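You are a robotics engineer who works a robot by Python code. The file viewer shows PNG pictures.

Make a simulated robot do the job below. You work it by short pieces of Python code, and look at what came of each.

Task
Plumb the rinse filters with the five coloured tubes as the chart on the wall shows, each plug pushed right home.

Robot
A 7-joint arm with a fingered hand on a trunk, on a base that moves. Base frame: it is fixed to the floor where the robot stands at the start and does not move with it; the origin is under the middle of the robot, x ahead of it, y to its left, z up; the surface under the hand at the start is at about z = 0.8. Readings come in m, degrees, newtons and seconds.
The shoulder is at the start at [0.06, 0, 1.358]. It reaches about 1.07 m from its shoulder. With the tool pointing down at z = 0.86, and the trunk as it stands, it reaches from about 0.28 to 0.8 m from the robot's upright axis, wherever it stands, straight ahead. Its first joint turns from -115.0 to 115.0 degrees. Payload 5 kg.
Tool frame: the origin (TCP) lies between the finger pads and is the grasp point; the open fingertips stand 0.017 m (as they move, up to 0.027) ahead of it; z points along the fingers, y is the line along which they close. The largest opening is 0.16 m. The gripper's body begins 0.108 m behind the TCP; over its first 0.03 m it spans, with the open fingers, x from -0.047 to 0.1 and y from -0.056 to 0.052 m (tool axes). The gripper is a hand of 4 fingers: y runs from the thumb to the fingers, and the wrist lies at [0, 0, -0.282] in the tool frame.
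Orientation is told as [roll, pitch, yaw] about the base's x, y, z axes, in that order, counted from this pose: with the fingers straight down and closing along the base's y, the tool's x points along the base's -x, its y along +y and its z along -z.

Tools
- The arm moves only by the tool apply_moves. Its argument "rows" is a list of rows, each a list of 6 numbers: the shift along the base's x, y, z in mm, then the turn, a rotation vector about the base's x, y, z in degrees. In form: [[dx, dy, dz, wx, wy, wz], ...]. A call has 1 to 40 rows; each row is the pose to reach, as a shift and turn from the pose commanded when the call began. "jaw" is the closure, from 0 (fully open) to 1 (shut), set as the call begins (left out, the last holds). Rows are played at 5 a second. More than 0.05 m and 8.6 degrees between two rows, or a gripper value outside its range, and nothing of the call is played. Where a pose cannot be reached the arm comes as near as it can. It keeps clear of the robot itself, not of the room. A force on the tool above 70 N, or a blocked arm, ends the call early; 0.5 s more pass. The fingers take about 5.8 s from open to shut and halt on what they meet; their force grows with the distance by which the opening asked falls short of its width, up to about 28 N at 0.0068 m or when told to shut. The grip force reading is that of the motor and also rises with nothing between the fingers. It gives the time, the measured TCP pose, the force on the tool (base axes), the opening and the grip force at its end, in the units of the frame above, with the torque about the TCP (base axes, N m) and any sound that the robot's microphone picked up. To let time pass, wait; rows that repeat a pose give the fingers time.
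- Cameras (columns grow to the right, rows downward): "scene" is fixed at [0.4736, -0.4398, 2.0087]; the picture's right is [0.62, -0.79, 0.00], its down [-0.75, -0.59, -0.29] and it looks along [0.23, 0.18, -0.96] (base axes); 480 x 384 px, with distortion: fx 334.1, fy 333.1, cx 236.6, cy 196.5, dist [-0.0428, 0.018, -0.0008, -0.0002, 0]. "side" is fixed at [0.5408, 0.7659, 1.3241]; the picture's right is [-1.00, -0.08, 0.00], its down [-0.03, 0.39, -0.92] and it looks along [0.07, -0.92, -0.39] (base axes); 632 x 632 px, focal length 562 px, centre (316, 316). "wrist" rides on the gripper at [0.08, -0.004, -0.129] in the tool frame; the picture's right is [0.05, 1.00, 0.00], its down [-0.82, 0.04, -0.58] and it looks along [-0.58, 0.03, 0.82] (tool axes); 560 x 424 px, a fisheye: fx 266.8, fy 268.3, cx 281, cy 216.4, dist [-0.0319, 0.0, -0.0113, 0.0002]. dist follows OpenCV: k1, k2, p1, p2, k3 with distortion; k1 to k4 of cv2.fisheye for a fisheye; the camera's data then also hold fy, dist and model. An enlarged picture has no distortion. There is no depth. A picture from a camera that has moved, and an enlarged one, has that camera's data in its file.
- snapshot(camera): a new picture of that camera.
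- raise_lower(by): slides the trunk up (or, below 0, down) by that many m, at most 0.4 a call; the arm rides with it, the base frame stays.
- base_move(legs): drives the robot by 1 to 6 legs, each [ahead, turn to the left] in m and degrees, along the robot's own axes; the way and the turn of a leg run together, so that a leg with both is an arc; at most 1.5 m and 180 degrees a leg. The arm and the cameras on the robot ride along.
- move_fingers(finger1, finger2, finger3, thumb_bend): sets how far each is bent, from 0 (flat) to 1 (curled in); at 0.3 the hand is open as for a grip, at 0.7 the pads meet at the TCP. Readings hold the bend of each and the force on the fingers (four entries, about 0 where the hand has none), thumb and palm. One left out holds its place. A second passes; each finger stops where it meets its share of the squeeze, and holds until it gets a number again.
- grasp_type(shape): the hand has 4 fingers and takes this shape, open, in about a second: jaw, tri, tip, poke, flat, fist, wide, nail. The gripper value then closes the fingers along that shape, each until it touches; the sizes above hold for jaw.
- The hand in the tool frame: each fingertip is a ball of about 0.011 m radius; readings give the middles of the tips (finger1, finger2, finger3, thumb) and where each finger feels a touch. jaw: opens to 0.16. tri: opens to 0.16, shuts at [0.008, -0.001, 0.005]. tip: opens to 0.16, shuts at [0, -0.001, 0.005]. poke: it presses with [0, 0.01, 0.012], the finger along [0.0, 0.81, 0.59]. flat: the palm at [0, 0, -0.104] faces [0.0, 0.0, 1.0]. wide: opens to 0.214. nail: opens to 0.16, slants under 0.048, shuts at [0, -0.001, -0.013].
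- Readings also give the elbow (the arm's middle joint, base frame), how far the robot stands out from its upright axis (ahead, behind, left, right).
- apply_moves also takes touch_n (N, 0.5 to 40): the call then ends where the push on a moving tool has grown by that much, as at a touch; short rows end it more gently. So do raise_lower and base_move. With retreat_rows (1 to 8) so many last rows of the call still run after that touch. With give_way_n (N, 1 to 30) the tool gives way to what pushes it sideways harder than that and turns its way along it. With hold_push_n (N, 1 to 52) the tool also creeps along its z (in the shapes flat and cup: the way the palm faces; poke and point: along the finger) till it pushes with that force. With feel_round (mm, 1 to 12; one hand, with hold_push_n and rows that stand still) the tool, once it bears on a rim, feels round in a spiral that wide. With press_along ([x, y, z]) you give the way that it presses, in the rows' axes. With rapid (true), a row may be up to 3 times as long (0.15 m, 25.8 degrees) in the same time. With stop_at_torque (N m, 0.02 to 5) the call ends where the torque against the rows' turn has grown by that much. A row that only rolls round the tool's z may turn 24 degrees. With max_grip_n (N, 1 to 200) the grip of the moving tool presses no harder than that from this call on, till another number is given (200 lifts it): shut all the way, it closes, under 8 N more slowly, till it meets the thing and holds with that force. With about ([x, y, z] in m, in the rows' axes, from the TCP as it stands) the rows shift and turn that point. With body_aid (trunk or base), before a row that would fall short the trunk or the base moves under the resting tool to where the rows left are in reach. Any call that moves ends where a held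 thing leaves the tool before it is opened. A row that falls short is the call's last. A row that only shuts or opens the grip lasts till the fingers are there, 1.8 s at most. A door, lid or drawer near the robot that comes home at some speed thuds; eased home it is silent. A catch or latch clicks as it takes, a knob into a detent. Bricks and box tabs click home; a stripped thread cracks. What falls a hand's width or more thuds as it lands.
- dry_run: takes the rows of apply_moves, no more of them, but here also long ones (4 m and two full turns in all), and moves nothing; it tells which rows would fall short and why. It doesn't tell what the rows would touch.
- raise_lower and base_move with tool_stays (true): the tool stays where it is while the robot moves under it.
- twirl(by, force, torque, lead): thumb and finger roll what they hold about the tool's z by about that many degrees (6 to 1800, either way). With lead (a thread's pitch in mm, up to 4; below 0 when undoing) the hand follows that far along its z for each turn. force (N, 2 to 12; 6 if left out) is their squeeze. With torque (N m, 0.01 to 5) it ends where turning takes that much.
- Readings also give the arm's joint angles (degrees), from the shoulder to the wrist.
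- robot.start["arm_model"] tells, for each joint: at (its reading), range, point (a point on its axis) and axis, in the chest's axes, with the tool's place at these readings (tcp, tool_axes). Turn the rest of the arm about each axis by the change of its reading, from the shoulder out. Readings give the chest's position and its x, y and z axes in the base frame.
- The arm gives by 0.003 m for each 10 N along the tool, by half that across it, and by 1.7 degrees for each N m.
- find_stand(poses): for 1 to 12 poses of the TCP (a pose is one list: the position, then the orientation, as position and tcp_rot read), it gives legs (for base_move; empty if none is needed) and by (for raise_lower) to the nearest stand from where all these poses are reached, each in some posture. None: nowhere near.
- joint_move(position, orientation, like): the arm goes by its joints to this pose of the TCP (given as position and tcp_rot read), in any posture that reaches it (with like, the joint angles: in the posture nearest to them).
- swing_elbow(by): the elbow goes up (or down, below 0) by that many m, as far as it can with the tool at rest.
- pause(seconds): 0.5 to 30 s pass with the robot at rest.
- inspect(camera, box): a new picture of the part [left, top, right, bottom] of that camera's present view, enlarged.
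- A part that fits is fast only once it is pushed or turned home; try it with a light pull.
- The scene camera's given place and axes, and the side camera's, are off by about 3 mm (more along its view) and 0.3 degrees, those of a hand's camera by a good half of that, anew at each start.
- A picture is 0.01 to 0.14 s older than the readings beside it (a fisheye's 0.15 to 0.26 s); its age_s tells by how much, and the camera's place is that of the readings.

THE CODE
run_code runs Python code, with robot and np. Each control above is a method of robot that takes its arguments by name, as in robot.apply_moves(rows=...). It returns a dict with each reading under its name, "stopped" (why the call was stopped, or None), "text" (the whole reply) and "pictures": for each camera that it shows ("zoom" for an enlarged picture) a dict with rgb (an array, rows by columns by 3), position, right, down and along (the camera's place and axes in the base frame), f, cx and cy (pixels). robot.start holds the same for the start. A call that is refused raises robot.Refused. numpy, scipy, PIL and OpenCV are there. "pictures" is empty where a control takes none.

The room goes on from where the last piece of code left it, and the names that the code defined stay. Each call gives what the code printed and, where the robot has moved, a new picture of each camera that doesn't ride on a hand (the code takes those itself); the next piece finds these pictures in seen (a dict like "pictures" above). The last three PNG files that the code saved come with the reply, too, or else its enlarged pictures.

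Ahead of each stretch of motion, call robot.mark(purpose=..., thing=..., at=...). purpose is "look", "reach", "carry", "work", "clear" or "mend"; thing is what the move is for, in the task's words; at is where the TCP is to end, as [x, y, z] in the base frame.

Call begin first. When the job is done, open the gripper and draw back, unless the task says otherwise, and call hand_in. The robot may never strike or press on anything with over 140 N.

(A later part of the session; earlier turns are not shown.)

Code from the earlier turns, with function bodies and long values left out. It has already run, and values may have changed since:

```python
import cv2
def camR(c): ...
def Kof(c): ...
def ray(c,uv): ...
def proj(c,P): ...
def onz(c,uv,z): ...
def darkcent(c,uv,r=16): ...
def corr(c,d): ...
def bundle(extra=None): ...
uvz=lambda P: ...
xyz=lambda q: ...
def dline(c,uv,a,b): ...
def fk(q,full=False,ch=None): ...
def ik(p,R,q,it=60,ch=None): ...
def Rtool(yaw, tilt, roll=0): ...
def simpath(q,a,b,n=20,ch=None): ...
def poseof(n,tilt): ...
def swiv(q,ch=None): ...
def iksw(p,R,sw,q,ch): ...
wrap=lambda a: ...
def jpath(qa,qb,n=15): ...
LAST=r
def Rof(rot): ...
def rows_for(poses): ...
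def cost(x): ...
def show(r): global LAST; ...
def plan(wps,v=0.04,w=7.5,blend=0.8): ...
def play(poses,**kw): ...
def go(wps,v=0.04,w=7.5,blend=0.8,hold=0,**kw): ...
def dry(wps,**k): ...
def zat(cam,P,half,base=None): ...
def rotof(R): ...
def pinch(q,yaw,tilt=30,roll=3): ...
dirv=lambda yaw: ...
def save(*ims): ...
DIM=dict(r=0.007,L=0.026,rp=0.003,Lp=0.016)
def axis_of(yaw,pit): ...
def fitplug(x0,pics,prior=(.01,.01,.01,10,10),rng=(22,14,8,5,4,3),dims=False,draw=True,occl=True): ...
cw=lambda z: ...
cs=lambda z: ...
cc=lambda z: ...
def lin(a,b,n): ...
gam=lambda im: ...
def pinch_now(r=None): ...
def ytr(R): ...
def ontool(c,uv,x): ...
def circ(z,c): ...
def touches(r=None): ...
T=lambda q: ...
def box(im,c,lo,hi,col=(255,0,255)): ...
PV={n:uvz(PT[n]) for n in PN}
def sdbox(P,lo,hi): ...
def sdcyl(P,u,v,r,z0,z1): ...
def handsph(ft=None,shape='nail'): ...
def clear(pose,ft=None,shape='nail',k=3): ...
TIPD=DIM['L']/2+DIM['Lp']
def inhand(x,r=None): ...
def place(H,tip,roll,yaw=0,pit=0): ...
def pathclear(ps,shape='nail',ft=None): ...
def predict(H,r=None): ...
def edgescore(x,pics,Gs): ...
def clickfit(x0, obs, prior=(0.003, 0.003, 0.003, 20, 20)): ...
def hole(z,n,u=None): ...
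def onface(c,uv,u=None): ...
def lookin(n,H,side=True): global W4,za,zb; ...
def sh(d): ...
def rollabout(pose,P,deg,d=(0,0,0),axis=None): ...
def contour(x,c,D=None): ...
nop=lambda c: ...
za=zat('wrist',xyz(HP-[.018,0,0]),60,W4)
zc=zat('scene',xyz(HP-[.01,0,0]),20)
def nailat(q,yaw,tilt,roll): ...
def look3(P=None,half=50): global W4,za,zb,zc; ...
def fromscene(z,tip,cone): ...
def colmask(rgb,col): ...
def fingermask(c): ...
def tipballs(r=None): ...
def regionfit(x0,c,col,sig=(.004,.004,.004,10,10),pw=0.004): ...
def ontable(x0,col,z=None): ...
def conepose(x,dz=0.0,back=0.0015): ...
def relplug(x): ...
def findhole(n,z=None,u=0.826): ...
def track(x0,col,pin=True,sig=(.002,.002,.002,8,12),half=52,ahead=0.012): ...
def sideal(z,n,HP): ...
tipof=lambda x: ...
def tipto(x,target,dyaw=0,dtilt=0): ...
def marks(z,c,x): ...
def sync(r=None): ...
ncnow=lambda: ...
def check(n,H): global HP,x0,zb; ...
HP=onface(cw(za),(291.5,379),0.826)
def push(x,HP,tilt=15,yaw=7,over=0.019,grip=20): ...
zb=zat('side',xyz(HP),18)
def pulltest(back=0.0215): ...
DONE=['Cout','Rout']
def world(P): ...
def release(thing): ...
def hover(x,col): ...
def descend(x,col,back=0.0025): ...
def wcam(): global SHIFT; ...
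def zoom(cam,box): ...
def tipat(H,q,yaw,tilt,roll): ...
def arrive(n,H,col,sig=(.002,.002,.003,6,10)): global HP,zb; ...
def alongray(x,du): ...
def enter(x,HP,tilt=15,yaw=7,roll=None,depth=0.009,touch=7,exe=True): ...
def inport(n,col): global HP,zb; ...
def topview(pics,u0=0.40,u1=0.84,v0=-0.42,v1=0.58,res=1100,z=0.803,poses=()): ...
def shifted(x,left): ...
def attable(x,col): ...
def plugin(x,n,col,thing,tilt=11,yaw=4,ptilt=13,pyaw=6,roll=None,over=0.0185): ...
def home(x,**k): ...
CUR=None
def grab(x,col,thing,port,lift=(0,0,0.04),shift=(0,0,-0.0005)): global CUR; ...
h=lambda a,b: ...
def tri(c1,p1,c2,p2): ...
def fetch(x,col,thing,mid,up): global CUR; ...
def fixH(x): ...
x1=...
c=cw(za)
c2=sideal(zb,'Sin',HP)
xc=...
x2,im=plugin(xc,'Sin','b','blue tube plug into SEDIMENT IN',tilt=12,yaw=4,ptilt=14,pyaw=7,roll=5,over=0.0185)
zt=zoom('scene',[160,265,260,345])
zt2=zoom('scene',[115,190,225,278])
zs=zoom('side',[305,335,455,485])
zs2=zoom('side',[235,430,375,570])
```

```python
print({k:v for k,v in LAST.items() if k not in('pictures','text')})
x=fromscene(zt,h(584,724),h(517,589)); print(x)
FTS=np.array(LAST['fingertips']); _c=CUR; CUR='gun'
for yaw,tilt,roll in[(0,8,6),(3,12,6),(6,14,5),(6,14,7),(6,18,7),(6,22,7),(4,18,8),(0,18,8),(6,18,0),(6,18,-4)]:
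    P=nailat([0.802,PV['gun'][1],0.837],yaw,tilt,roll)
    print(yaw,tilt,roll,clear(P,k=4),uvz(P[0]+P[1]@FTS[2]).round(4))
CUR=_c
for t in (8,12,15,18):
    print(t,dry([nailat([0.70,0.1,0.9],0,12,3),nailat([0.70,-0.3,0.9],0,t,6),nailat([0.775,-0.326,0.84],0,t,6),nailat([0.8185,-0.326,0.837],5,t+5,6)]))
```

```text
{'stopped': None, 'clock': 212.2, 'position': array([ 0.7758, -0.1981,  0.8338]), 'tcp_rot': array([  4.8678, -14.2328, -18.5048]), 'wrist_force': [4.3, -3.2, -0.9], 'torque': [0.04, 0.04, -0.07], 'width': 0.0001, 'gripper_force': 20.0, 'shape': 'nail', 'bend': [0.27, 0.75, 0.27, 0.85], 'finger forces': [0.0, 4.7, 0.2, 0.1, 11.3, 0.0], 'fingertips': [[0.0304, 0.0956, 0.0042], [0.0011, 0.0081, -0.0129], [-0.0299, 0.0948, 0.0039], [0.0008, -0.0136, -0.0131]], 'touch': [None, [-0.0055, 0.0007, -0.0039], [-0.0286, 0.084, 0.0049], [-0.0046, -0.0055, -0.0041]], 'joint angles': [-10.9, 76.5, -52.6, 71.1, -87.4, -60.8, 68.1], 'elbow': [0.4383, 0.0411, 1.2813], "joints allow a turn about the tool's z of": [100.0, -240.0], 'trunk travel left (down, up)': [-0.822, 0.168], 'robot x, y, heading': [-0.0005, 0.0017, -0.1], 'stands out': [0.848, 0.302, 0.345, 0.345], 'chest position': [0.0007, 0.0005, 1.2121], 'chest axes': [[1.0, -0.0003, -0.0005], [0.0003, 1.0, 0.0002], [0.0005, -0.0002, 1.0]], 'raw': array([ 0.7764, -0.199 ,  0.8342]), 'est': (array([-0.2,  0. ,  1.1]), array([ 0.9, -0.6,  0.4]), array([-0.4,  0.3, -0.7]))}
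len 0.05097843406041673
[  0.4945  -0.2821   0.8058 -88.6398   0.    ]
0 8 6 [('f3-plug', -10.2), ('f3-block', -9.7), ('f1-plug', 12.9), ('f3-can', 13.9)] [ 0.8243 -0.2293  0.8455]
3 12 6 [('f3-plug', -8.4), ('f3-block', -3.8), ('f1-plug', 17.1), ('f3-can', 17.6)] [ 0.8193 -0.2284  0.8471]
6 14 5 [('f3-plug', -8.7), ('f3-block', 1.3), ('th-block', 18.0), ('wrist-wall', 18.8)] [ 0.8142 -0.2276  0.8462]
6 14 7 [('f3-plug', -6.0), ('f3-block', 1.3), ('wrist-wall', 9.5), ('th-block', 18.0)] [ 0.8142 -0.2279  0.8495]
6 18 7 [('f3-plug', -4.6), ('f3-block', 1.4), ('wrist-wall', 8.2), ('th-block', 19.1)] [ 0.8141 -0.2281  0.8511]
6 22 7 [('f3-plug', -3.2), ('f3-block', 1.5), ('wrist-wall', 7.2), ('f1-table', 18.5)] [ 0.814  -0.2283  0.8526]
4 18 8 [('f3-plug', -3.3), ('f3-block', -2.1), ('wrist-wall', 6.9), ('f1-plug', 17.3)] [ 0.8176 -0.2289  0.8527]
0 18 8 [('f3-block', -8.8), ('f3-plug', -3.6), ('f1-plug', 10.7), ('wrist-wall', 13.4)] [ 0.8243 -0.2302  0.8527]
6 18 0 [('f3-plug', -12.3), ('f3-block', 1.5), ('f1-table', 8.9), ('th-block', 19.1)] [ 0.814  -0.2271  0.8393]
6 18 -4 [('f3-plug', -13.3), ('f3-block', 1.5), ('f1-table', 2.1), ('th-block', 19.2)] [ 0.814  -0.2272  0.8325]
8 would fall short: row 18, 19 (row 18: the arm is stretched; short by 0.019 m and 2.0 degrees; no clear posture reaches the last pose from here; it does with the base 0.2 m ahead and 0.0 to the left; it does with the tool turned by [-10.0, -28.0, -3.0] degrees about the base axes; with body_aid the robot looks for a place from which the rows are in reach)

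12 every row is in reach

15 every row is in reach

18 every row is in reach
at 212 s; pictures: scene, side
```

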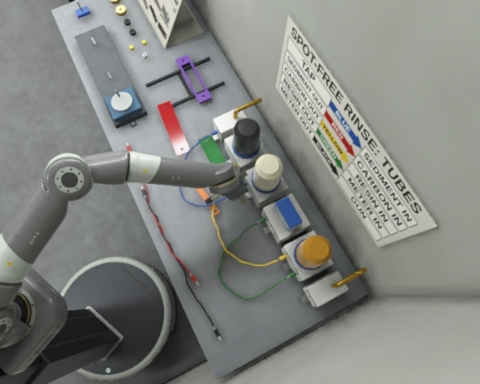

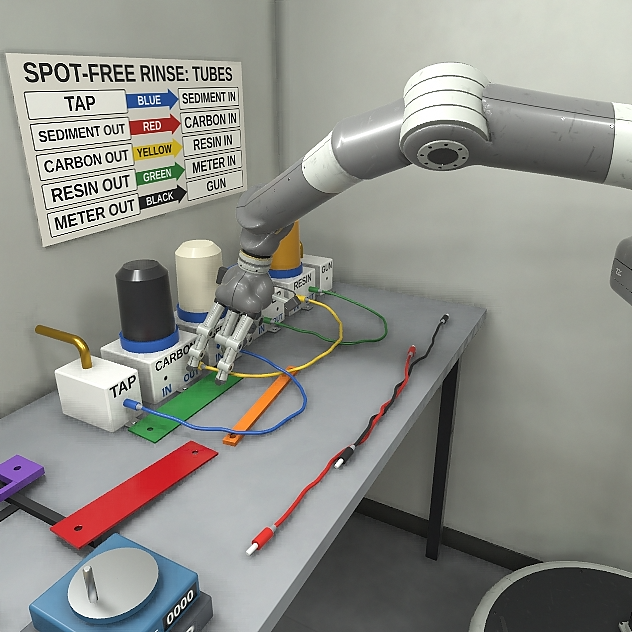

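```python
up=release('blue tube plug in SEDIMENT IN'); print(LAST['bend'],LAST['fingertips'])
x1=fetch(x,'k','black tube plug',[nailat([0.735,0.10,0.915],-2,13,4),nailat([0.515,-0.235,0.895],x[3]+4,11,3.5)],up)
```

```text
t 213.9 stop None tcp [0.7885 0.1392 0.8343] rot [4.8, -14.2, -18.3] F [-0.5 -0.1  0.1] w 0.0186 g 0.1 ff [0.1, 0.0, 0.0, 0.0, 0.0, 0.0]
   q [-10.9, 76.5, -52.6, 71.0, -87.4, -60.9, 68.0] tips [-0.0001  0.0203 -0.0126] [ 0.0003 -0.0222 -0.0144] chest 1.2121 {'mean force': [0.39, -0.55, -0.41], "joints allow a turn about the tool's z of": [100.0, -240.0]}
[0.02, 0.71, 0.03, 0.56] [[0.0304, 0.1245, -0.0142], [-0.0001, 0.0203, -0.0126], [-0.0302, 0.1215, -0.0118], [0.0003, -0.0222, -0.0144]]
(5.9, 'th-plug') every row is in reach

t 218.3 stop None tcp [ 0.4925 -0.2595  0.819 ] rot [3.4, -10.7, -113.4] F [-0.1  0.2 -0.2] w 0.0184 g 0.0 ff [0.0, 0.0, 0.0, 0.1, 0.0, 0.0]
   q [5.2, 71.5, -59.1, 113.2, -79.2, -51.6, 102.9] tips [-0.0001  0.0203 -0.0126] [ 0.0001 -0.0216 -0.0128] chest 1.2128 {"joints allow a turn about the tool's z of": [70.0, -300.0]}
region [  0.4917  -0.2756   0.8055 -88.1746  -0.5035] 0.71
plug [  0.4918  -0.2755   0.8055 -87.3685  -0.6892] rms px 0.45 
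nail corners vs rear face (ahead, left, up) mm [ 4.9 -0.6 15.4] rel tilt/yaw [11.4  1.2]
at 218 s; pictures: scene, side, a.png, b.png, c.png
```

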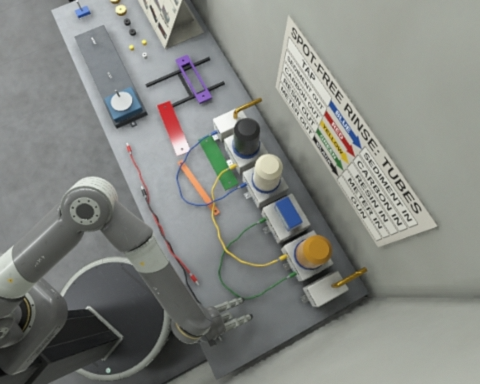

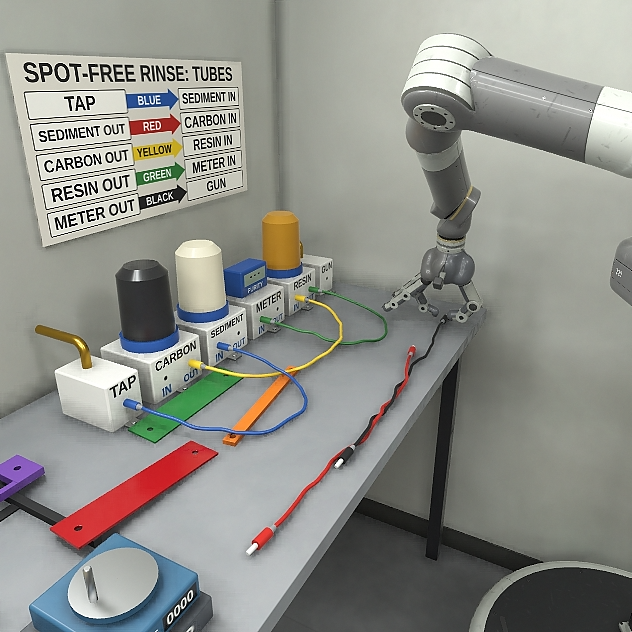

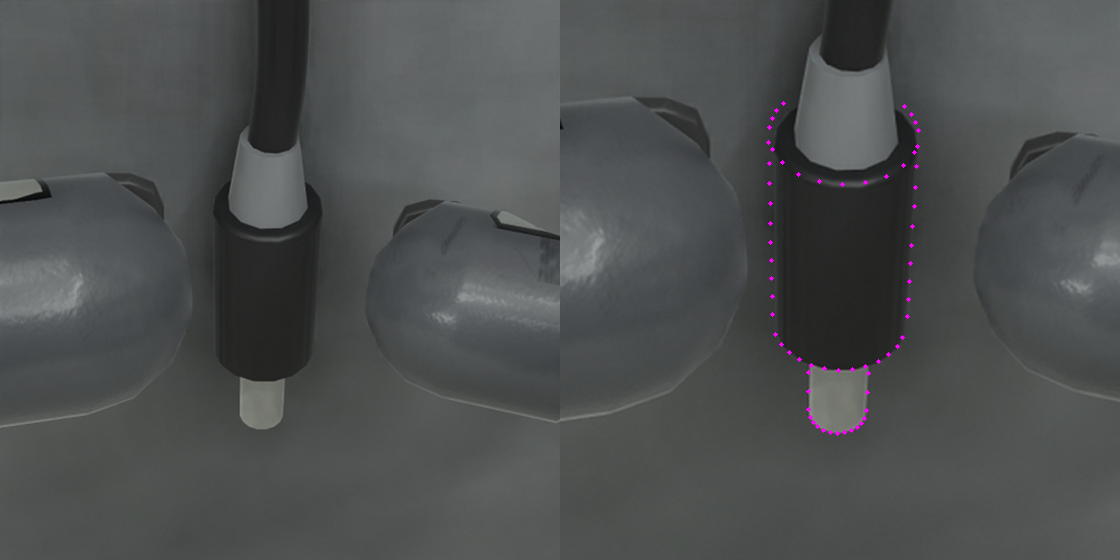

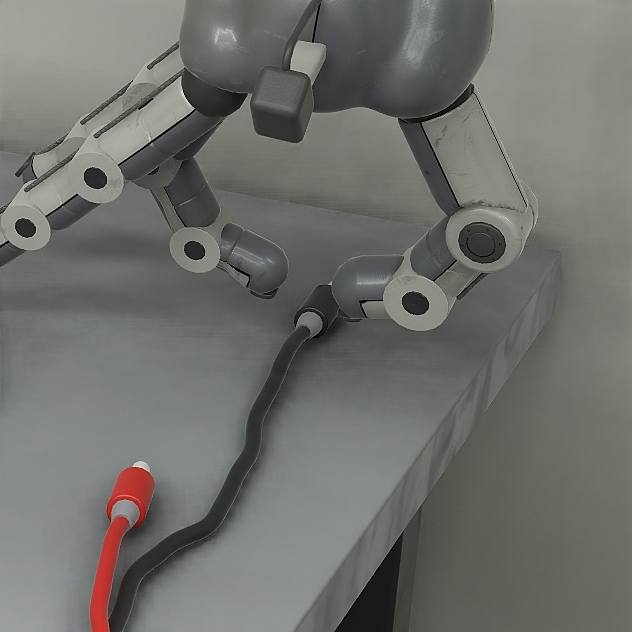

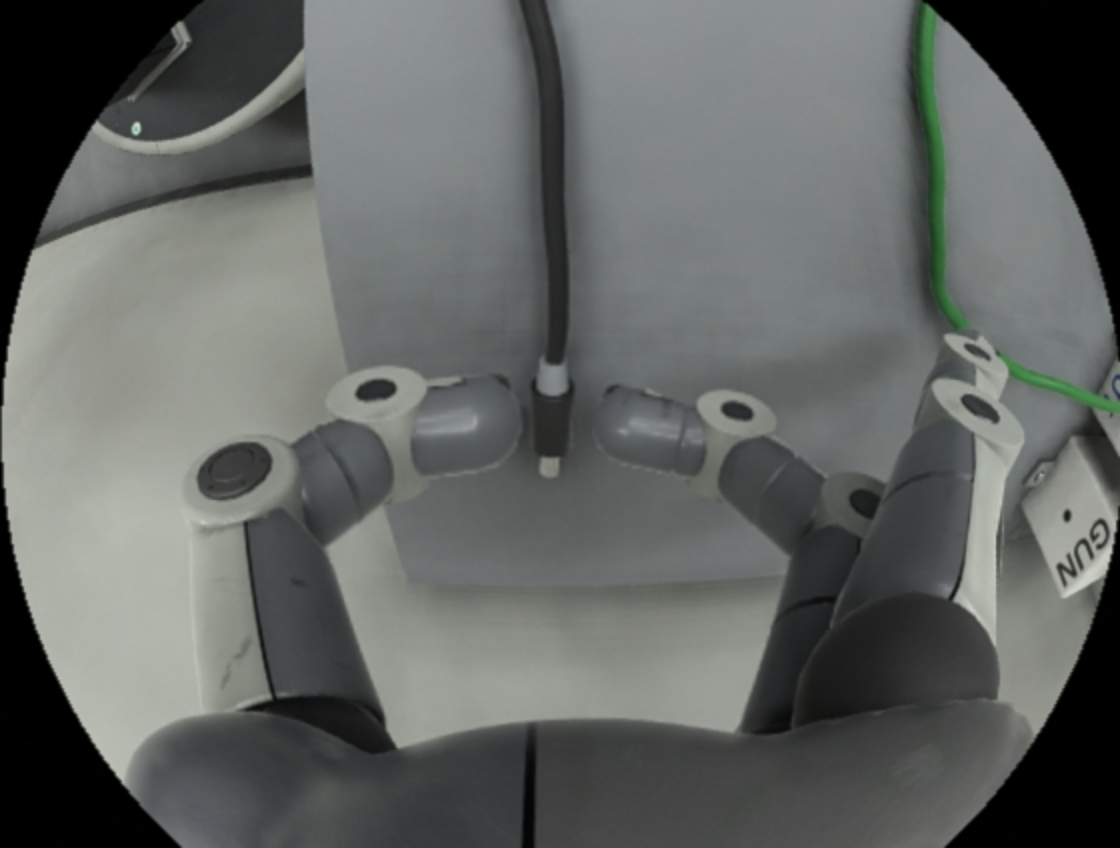

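```python
x1=shifted(x1,0.0002); x1[3]=-88
x1=descend(x1,'k',back=0.0015)
```

```text
t 220.3 stop stopped in row 7: the force on the tool changed by as much as was asked; the commanded pose now lies on the row's line, as far along as the tool got tcp [ 0.4943 -0.2532  0.8009] rot [3.8, -10.9, -112.9] F [-0.5  1.4  0.1] w 0.0184 g 0.1 ff [0.0, 0.0, 0.0, 0.0, 0.9, 0.1]
   q [5.1, 72.6, -57.2, 113.3, -76.7, -49.8, 100.5] tips [-0.0001  0.0203 -0.0126] [ 0.0004 -0.0224 -0.0138] chest 1.2128 {'touch': [None, None, None, [0.0081, -0.0207, -0.0022]], "joints allow a turn about the tool's z of": [70.0, -300.0], 'stopped in row 7': "the force on the tool changed by as much as was asked; the commanded pose now lies on the row's line, as far along as the tool got"}
[None, None, None, array([ 0.4733, -0.2453,  0.8007])]
region [  0.4924  -0.2776   0.8058 -89.276    0.2688] 0.13
plug [  0.4929  -0.2777   0.8058 -87.6911   0.149 ] rms px 0.40 
nail corners vs rear face (ahead, left, up) mm [-4.2  0.2 -2.2] rel tilt/yaw [10.8  0.3]
at 220 s; pictures: scene, side, a.png, b.png, c.png
```

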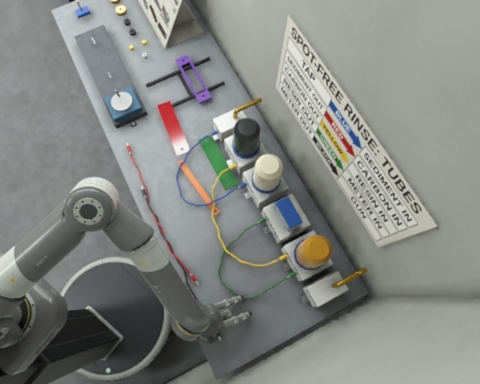

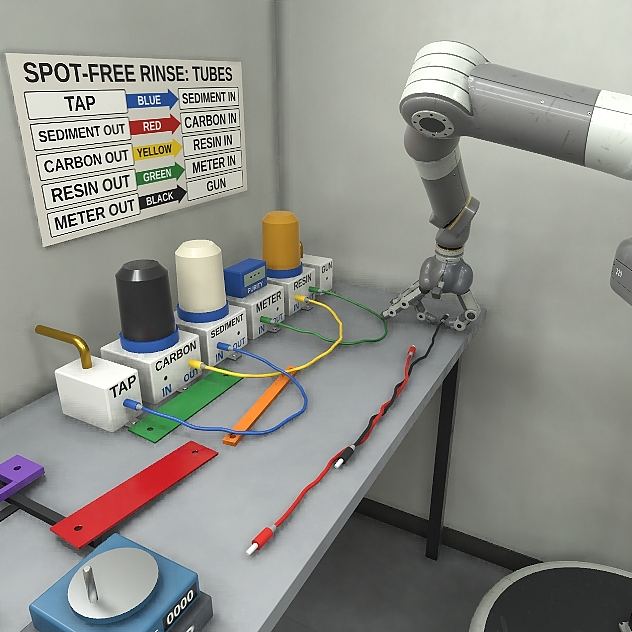

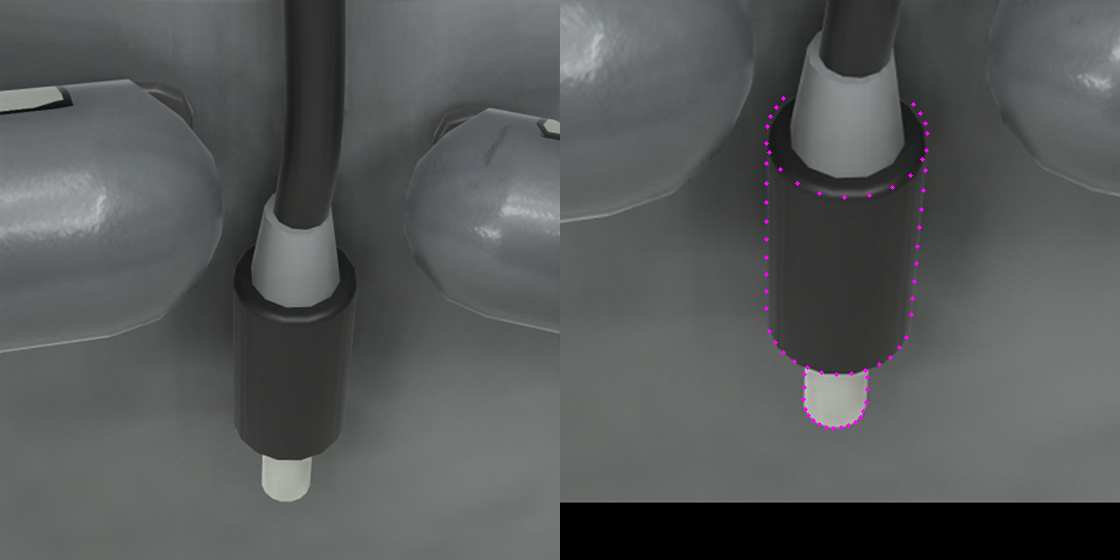

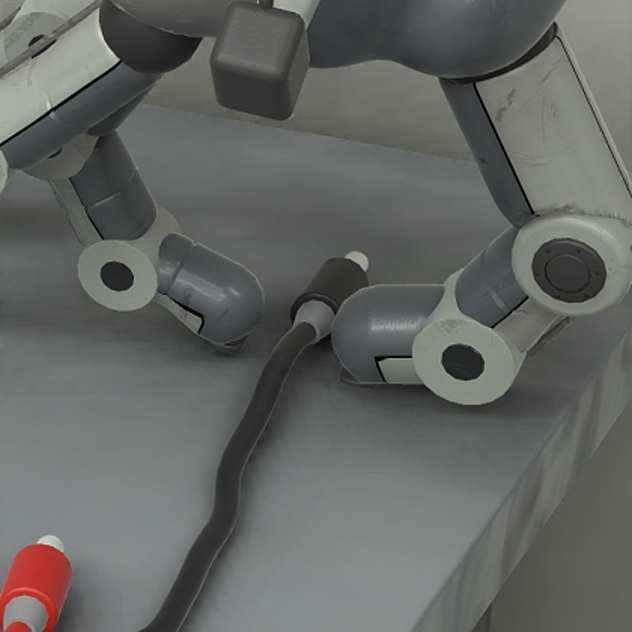

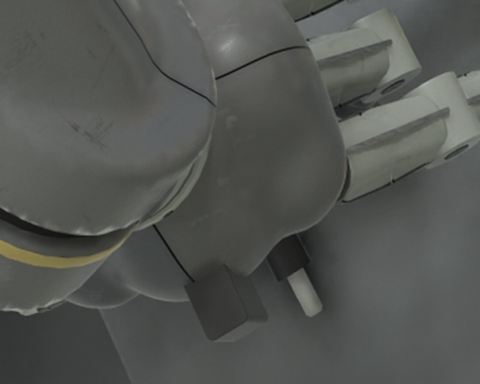

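```python
print(za['rgb'][380,290],za['rgb'][380,200],za['rgb'][450,100]); KTH=62
xg=grab(x1,'k','black tube plug to GUN','gun',lift=(0.003,0,0.045),shift=0.0022*dirv(x1[3])+[0,0,0.0002])
if xg is not None: H=fixH(xg); print(H)
```

```text
[52 53 51] [83 86 84] [103 107 104]
t 222.0 stop None tcp [ 0.4949 -0.2542  0.8017] rot [3.8, -11.0, -112.9] F [ 0.  -0.1  0.8] w 0.0002 g 5.2 ff [0.0, 1.2, 0.0, 0.0, 2.0, 0.0]
   q [5.4, 72.6, -57.2, 113.1, -76.6, -49.9, 100.3] tips [-0.0004  0.0096 -0.0121] [-0.0001 -0.0138 -0.014 ] chest 1.2128 {'mean force': [0.07, 0.1, 0.58], 'touch': [None, [-0.0034, 0.001, -0.0067], None, [-0.004, -0.0054, -0.0076]], "joints allow a turn about the tool's z of": [70.0, -300.0]}
[None, array([ 0.4955, -0.2562,  0.809 ]), None, array([ 0.489 , -0.2569,  0.8096])]
sep 0.023399999999999997
t 223.3 stop None tcp [ 0.4978 -0.2552  0.8452] rot [3.9, -10.9, -112.9] F [ 0.2  0.4 -1.3] w 0.0002 g 4.9 ff [0.0, 1.1, 0.1, 0.1, 1.3, 0.0]
   q [3.6, 68.3, -60.9, 114.6, -82.1, -52.0, 104.1] tips [-0.0004  0.0096 -0.0121] [-0.0003 -0.0143 -0.0136] chest 1.2128 {'touch': [None, [-0.0039, 0.0009, -0.006], None, [-0.004, -0.0056, -0.0076]], "joints allow a turn about the tool's z of": [60.0, -300.0]}
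[None, array([ 0.4984, -0.2579,  0.8519]), None, array([ 0.4918, -0.2579,  0.853 ])]
region [  0.4975  -0.2845   0.8437 -84.2392   0.9319] 0.51
plug [  0.4974  -0.2842   0.8444 -84.173   -1.8818] rms px 0.29 
nail corners vs rear face (ahead, left, up) mm [-8.8  0.5  2.9] rel tilt/yaw [13.   3.6]
pin tip [ 0.5003 -0.3129  0.8435]
(array([-0.0528,  0.0004,  0.009 ]), array([-0.9723,  0.0635,  0.2248]))
at 223 s; pictures: scene, side, a.png, b.png, c.png
```

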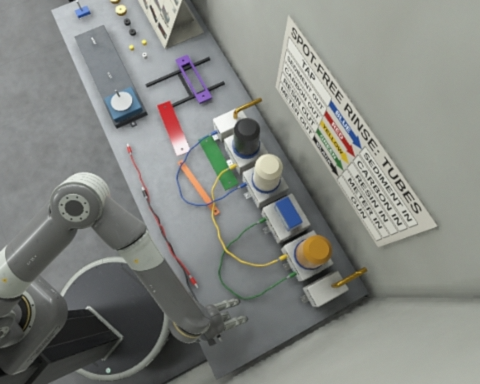

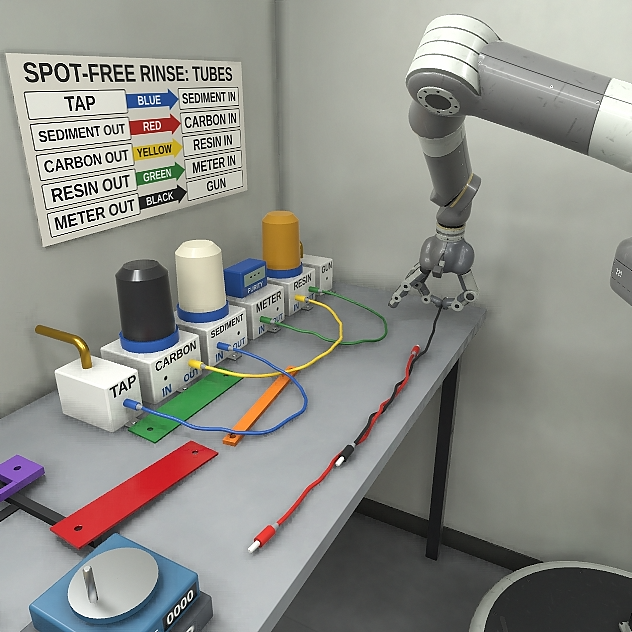

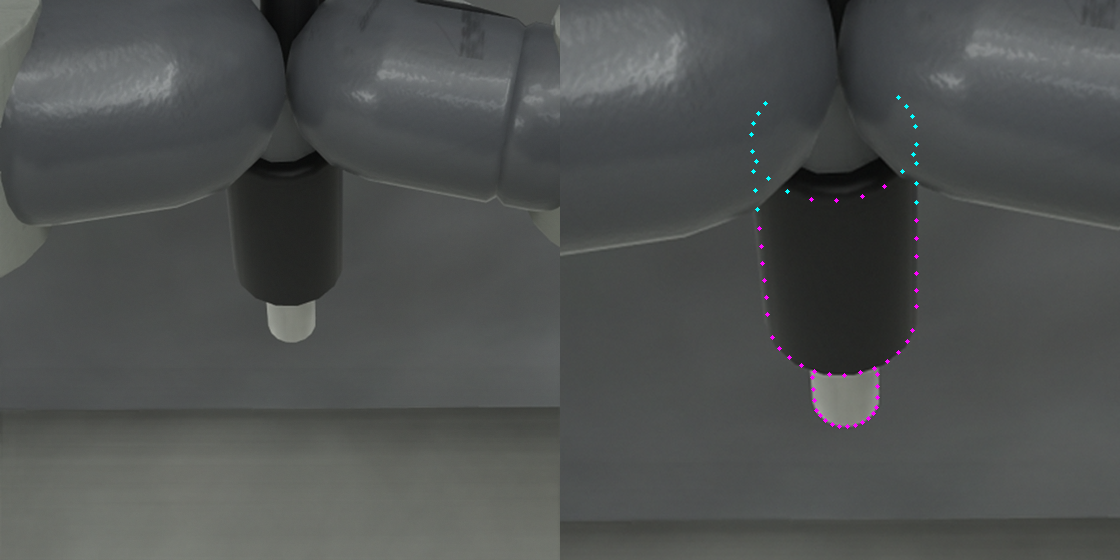

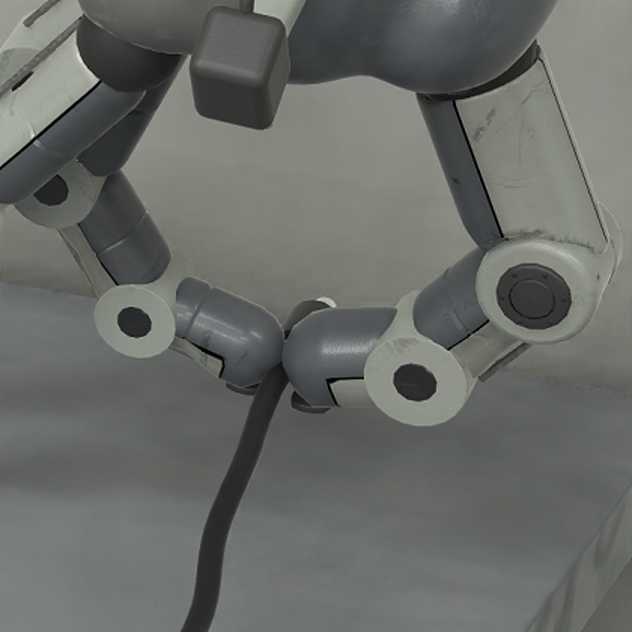

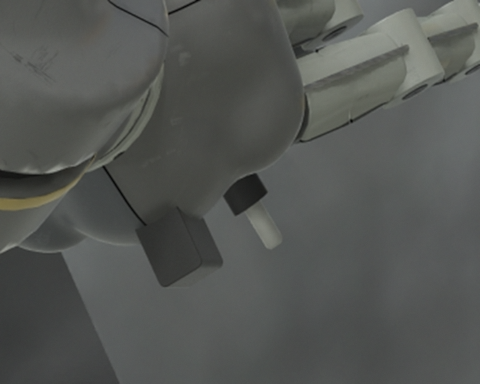

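```python
wp=[tipat(H,[0.60,-0.355,0.87],-56,12,4),tipat(H,[0.77,-0.33,0.875],-6,14,6),tipat(H,PV['gun']+[-0.02,0.0,0.01],0,14,6.5),tipat(H,PV['gun']+[-0.009,0.0,0.0],0,14,6.5)]
ps=plan(wp,v=.02,w=6); print(pathclear(ps),clear(ps[-1],k=5)); d=dry(wp); print(d)
print(min((dd,n) for p in ps for n,dd in clear(p,k=12) if 'wall' in n))
if 'every row' in d and pathclear(ps)[0]>0:
    r=play(ps+[ps[-1]]); x1=arrive('gun',H,'k'); print(LAST['fingertips'])
```

```text
(-2.5, 'f3-plug') [('f3-plug', -2.5), ('wrist-wall', 17.4), ('f3-block', 21.4), ('th-wall', 22.3), ('f1-table', 26.1)]
every row is in reach

(17.4, 'wrist-wall')
at 223 s; pictures: scene, side
```

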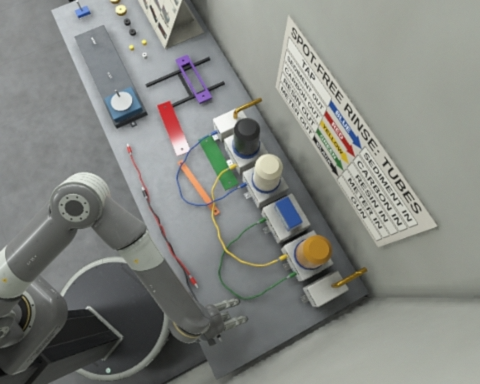

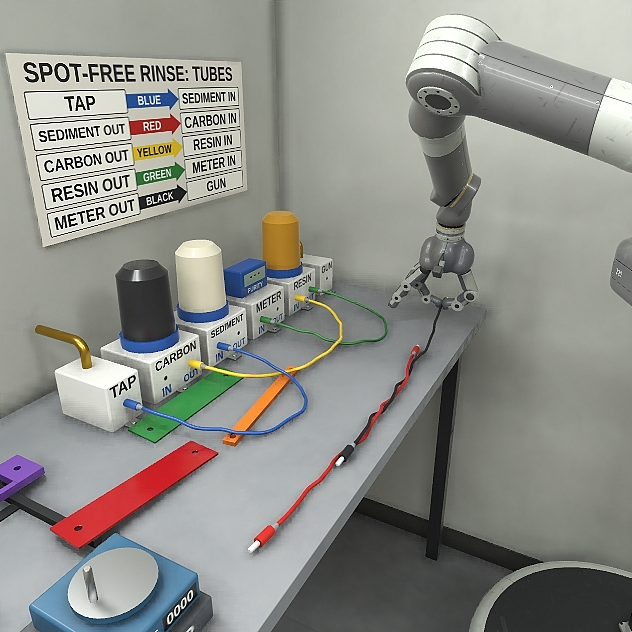

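```python
wp[-1]=tipat(H,PV['gun']+[-0.009,0.001,0.0025],0,14,7)
ps=plan(wp,v=.02,w=6); print(pathclear(ps),clear(ps[-1],k=5))
r=play(ps+[ps[-1]]); x1=arrive('gun',H,'k'); print(LAST['fingertips'])
```

```text
(0.3, 'f3-plug') [('f3-plug', 0.3), ('wrist-wall', 16.0), ('f3-block', 21.4), ('th-wall', 22.9), ('f1-table', 29.5)]
t 227.7 stop None tcp [ 0.7656 -0.3246  0.8359] rot [7.4, -14.3, -26.2] F [-0.1  0.3 -0.8] w 0.0002 g 5.3 ff [0.0, 0.6, 0.0, 0.0, 1.6, 0.1]
   q [37.4, 84.6, -52.7, 44.2, -83.1, -78.0, 57.0] tips [ 0.0006  0.0091 -0.0104] [-0.0003 -0.0143 -0.0136] chest 1.2126 {'touch': [None, [-0.0033, 0.0009, -0.0073], None, [-0.0043, -0.0044, -0.0068]], "joints allow a turn about the tool's z of": [110.0, -230.0]}
hole [ 0.826  -0.3224  0.8377] score 0.74 px [308.9521 339.576 ]
region [ 0.7953 -0.3284  0.8367  0.4533  4.8214] 0.49
plug [ 0.7945 -0.3282  0.8374 -2.1395  3.3916] rms px 0.34 
depth factor 0.9705
plug [ 0.7905 -0.3285  0.8399 -1.8931  2.923 ] rms px 0.27 
nail corners vs rear face (ahead, left, up) mm [-4.9  1.  -0.3] rel tilt/yaw [11.4 -1.5]
tip-hole [-0.0068 -0.007   0.0037] (array([ 0.1, -0.5,  1.8]), array([ 0.4,  0. , -0.2]), array([-0.2,  0.2, -0.8]))
[[0.0297, 0.1019, 0.0006], [0.0006, 0.0091, -0.0104], [-0.0303, 0.1019, 0.0011], [-0.0003, -0.0143, -0.0136]]
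at 228 s; pictures: scene, side, a.png, b.png, c.png
```

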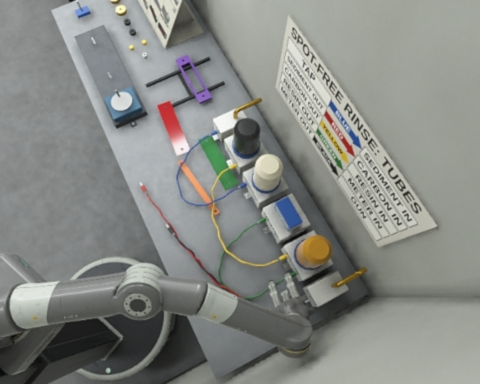

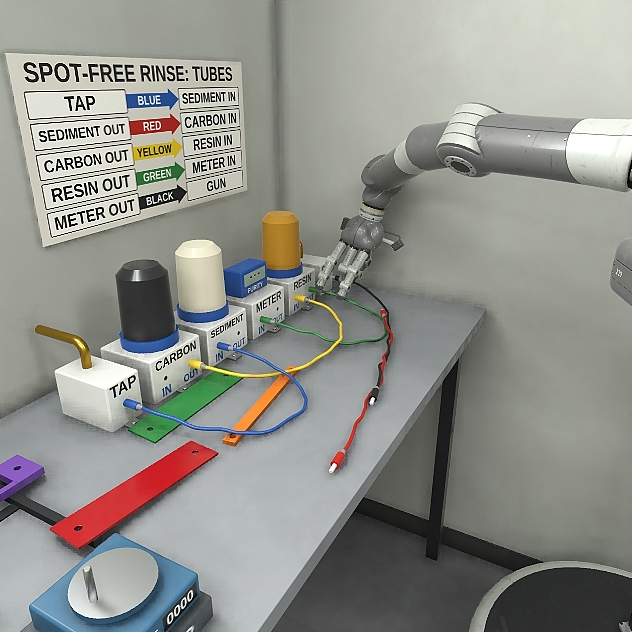

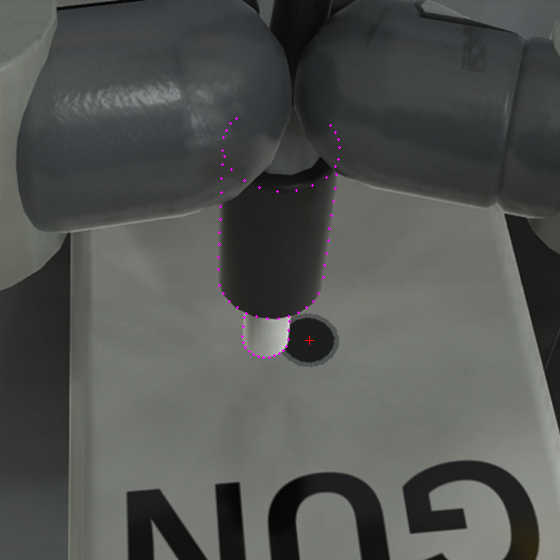

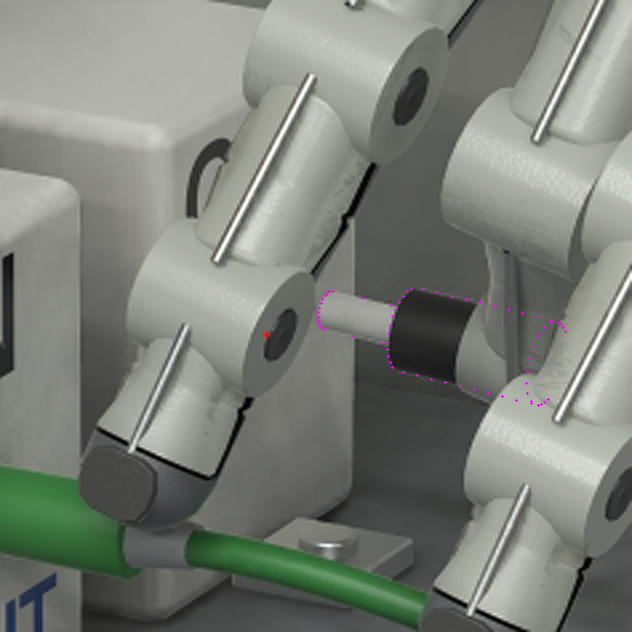

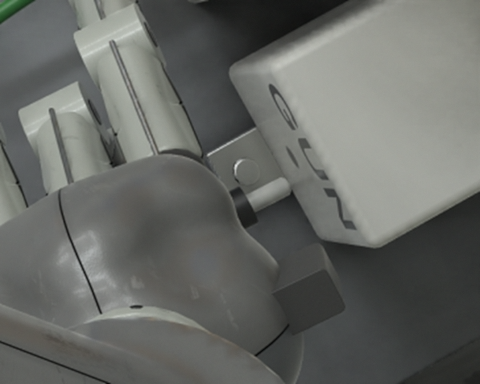

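```python
x2,im=plugin(x1,'gun','k','black tube plug into GUN',tilt=16,yaw=3.5,ptilt=18,pyaw=6.5,roll=7,over=0.018)
if im is not None: look3(HP-[.016,0,0],52); save(za,im,zc)
print(DONE)
```

```text
(1.6, 'f3-plug') [('f3-block', 2.5), ('f3-plug', 3.9), ('wrist-wall', 16.7)]
t 230.0 stop None tcp [ 0.7776 -0.3189  0.8334] rot [7.5, -15.5, -22.7] F [-5.4  0.8  0.1] w 0.0002 g 12.6 ff [0.0, 2.7, 1.2, 0.0, 7.3, 0.0]
   q [39.3, 86.2, -52.0, 38.8, -83.0, -79.0, 56.6] tips [ 0.0006  0.0091 -0.0104] [-0.0003 -0.0143 -0.0136] chest 1.2126 {'touch': [None, [-0.0037, 0.0015, -0.0073], [-0.0287, 0.0922, 0.0093], [-0.0063, -0.0053, -0.0039]], "joints allow a turn about the tool's z of": [110.0, -230.0]}
[None, array([ 0.7792, -0.3184,  0.8416]), array([ 0.802 , -0.2256,  0.8438]), array([ 0.783 , -0.3246,  0.8381])]
hole [ 0.826  -0.3225  0.8374] score 0.47 px [279.7415 337.702 ]
from grip and hole [ 0.8002 -0.3223  0.8374 -0.3356 -0.0845]
plug [ 0.8028 -0.3226  0.8374  0.4402 -0.0097] rms px 0.53 
nail corners vs rear face (ahead, left, up) mm [-4.1  1.  -0.4] rel tilt/yaw [15.3 -3. ]
tip-hole [0.0057 0.0001 0.    ]
rear off [-0.0002  0.    ] to go 0.010312547086190116 [('f3-plug', 1.2), ('f3-block', 6.3), ('wrist-wall', 10.5)]
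t 233.0 stop None tcp [ 0.7926 -0.3237  0.8303] rot [7.6, -16.9, -19.1] F [-47.    9.4   1.5] w 0.0002 g 20.0 ff [0.0, 24.6, 3.7, 0.0, 29.7, 0.0]
   q [46.0, 91.7, -51.7, 22.1, -83.9, -82.1, 62.1] tips [ 0.0005  0.0116 -0.0119] [-0.0005 -0.0117 -0.0146] chest 1.2119 {'touch': [None, [-0.0016, 0.0039, -0.0084], [-0.0282, 0.0955, 0.0064], [-0.0064, -0.0037, -0.0035]], "joints allow a turn about the tool's z of": [110.0, -240.0], 'heard': 'snap'}
[None, array([ 0.7913, -0.321 ,  0.8392]), array([ 0.8091, -0.2263,  0.8445]), array([ 0.7982, -0.3273,  0.835 ])]
t 234.2 stop None tcp [ 0.7874 -0.3176  0.8343] rot [7.5, -17.8, -20.5] F [ 6.8 -1.8  0.2] w 0.0002 g 19.5 ff [0.0, 2.8, 1.3, 0.0, 9.4, 0.0]
   q [39.9, 86.3, -51.2, 38.5, -81.8, -78.0, 52.7] tips [ 0.0006  0.0091 -0.0113] [ 0.     -0.0135 -0.0129] chest 1.2123 {'touch': [None, [-0.0065, 0.0013, -0.0039], [-0.0286, 0.0908, 0.0104], [-0.0059, -0.0051, -0.003]], "joints allow a turn about the tool's z of": [120.0, -220.0]}
['Cout', 'Rout', 'Rin', 'Min', 'tap', 'Sin', 'gun']
at 234 s; pictures: scene, side, a.png, b.png, c.png
```

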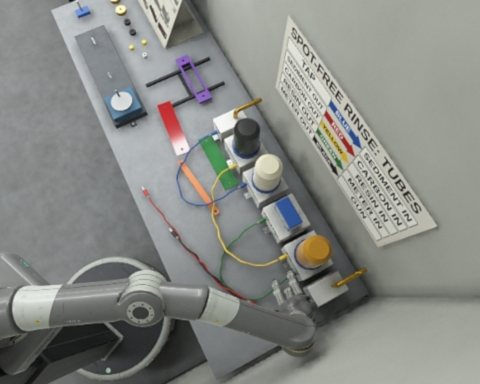

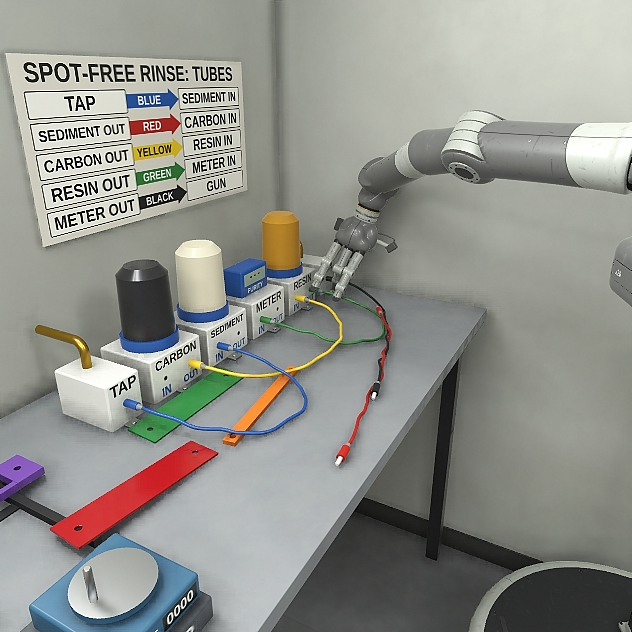

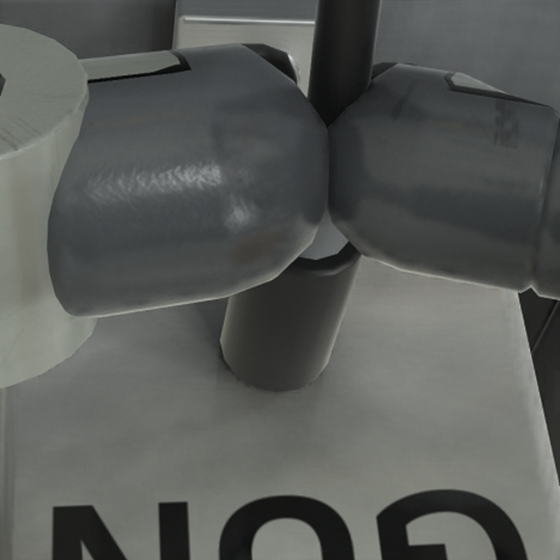

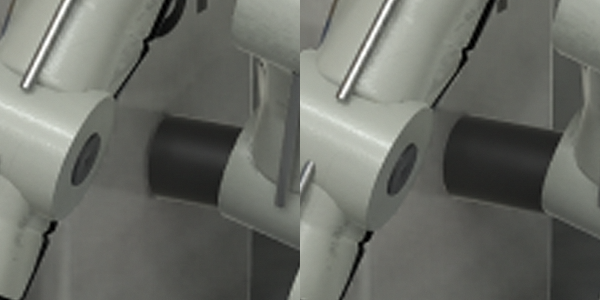

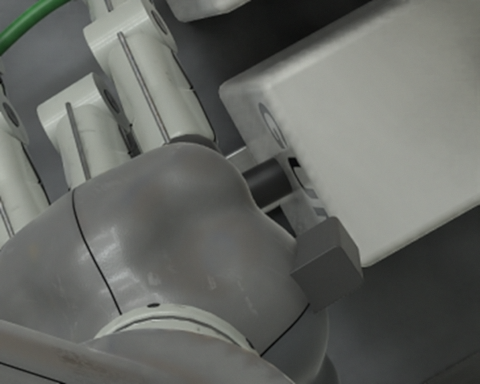

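```python
zt=zoom('scene',[115,170,215,250]); zt2=zoom('scene',[160,220,270,308]); zs=zoom('side',[315,275,445,405]); zs2=zoom('side',[305,370,415,480])
save(cv2.resize(np.hstack([zt['rgb'],zt2['rgb']]),None,fx=2,fy=2,interpolation=cv2.INTER_CUBIC),zs,zs2)
```

```text
at 234 s; pictures: a.png, b.png, c.png
```

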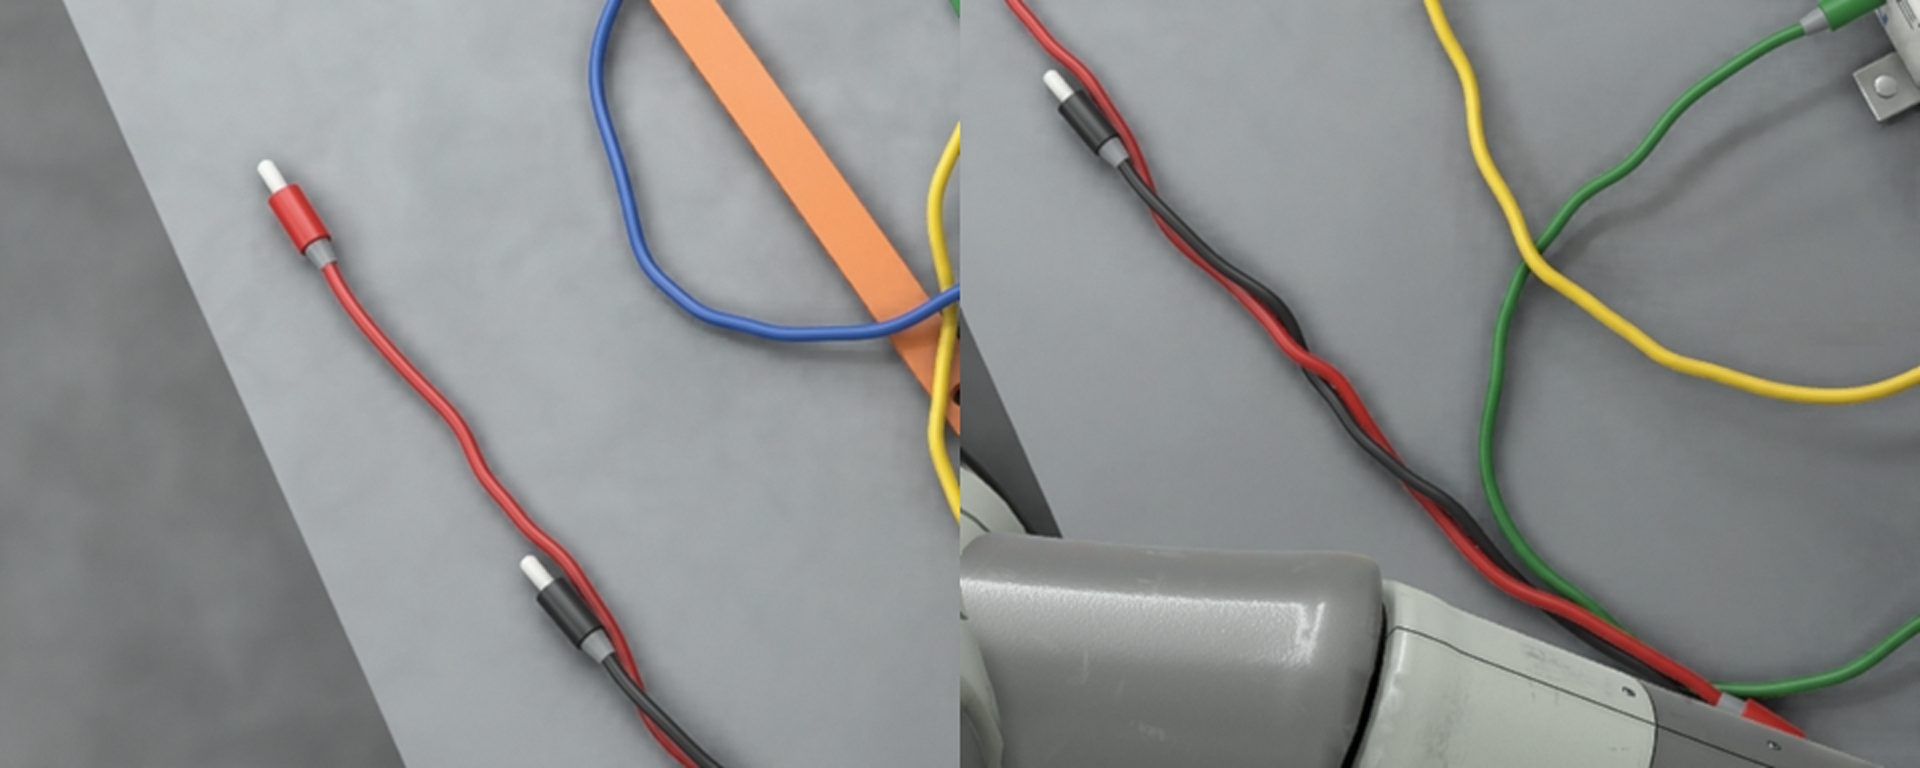

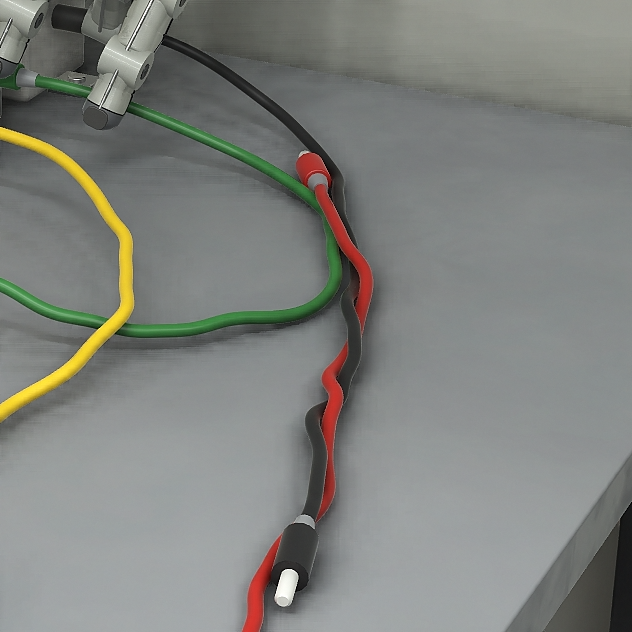

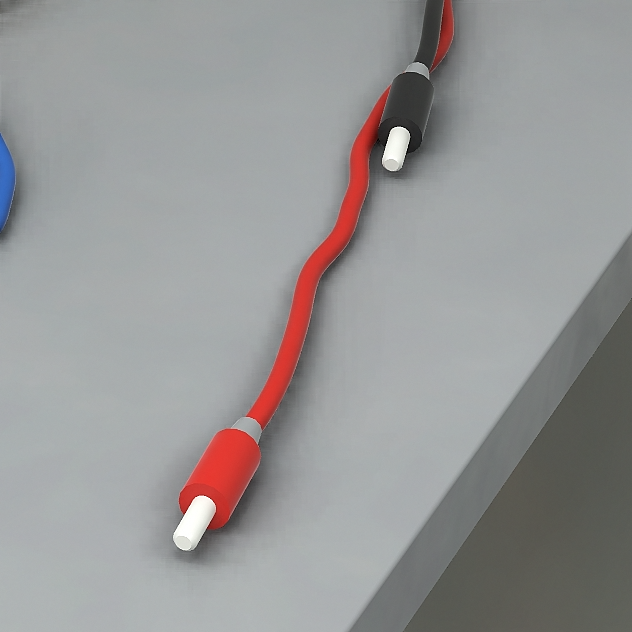

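```python
x=fromscene(zt,h(264,161),h(328,265)); print(x); x[1]+=0.0005
up=release('black tube plug in GUN')
x1=fetch(x,'r','red tube plug',[nailat([0.72,-0.28,0.915],14,15,5),nailat([0.49,0.24,0.895],x[3]-4,11,3.5)],up)
```

```text
len 0.052106664700286055
[ 0.4781  0.2869  0.8058 96.1444  0.    ]
t 236.3 stop None tcp [ 0.7874 -0.317   0.8348] rot [7.6, -17.8, -20.5] F [-0.2  0.5 -1. ] w 0.0195 g 0.2 ff [0.0, 0.0, 0.0, 0.1, 0.0, 0.0]
   q [39.9, 86.3, -51.2, 38.3, -81.9, -78.0, 52.9] tips [ 0.      0.0202 -0.0121] [ 0.     -0.022  -0.0143] chest 1.212 {'mean force': [0.23, -0.41, -0.53], "joints allow a turn about the tool's z of": [120.0, -220.0]}
(4.6, 'th-plug') every row is in reach

t 241.8 stop None tcp [0.4757 0.2634 0.8164] rot [3.4, -10.8, 71.6] F [-0.1  0.4  0. ] w 0.0195 g 0.0 ff [0.0, 0.1, 0.0, 0.0, 0.0, 0.1]
   q [-38.6, 61.8, -47.8, 113.0, -82.6, -61.8, -26.6] tips [ 0.      0.0202 -0.0121] [ 0.     -0.022  -0.0143] chest 1.212 {"joints allow a turn about the tool's z of": [200.0, -150.0]}
region [ 0.4794  0.2862  0.8055 97.1176 -0.2481] 0.7
plug [ 0.4793  0.2864  0.8055 97.3094 -0.4495] rms px 0.48 
nail corners vs rear face (ahead, left, up) mm [-1.2  3.9 13. ] rel tilt/yaw [11.4  0.7]
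at 242 s; pictures: scene, side, a.png, b.png, c.png
```

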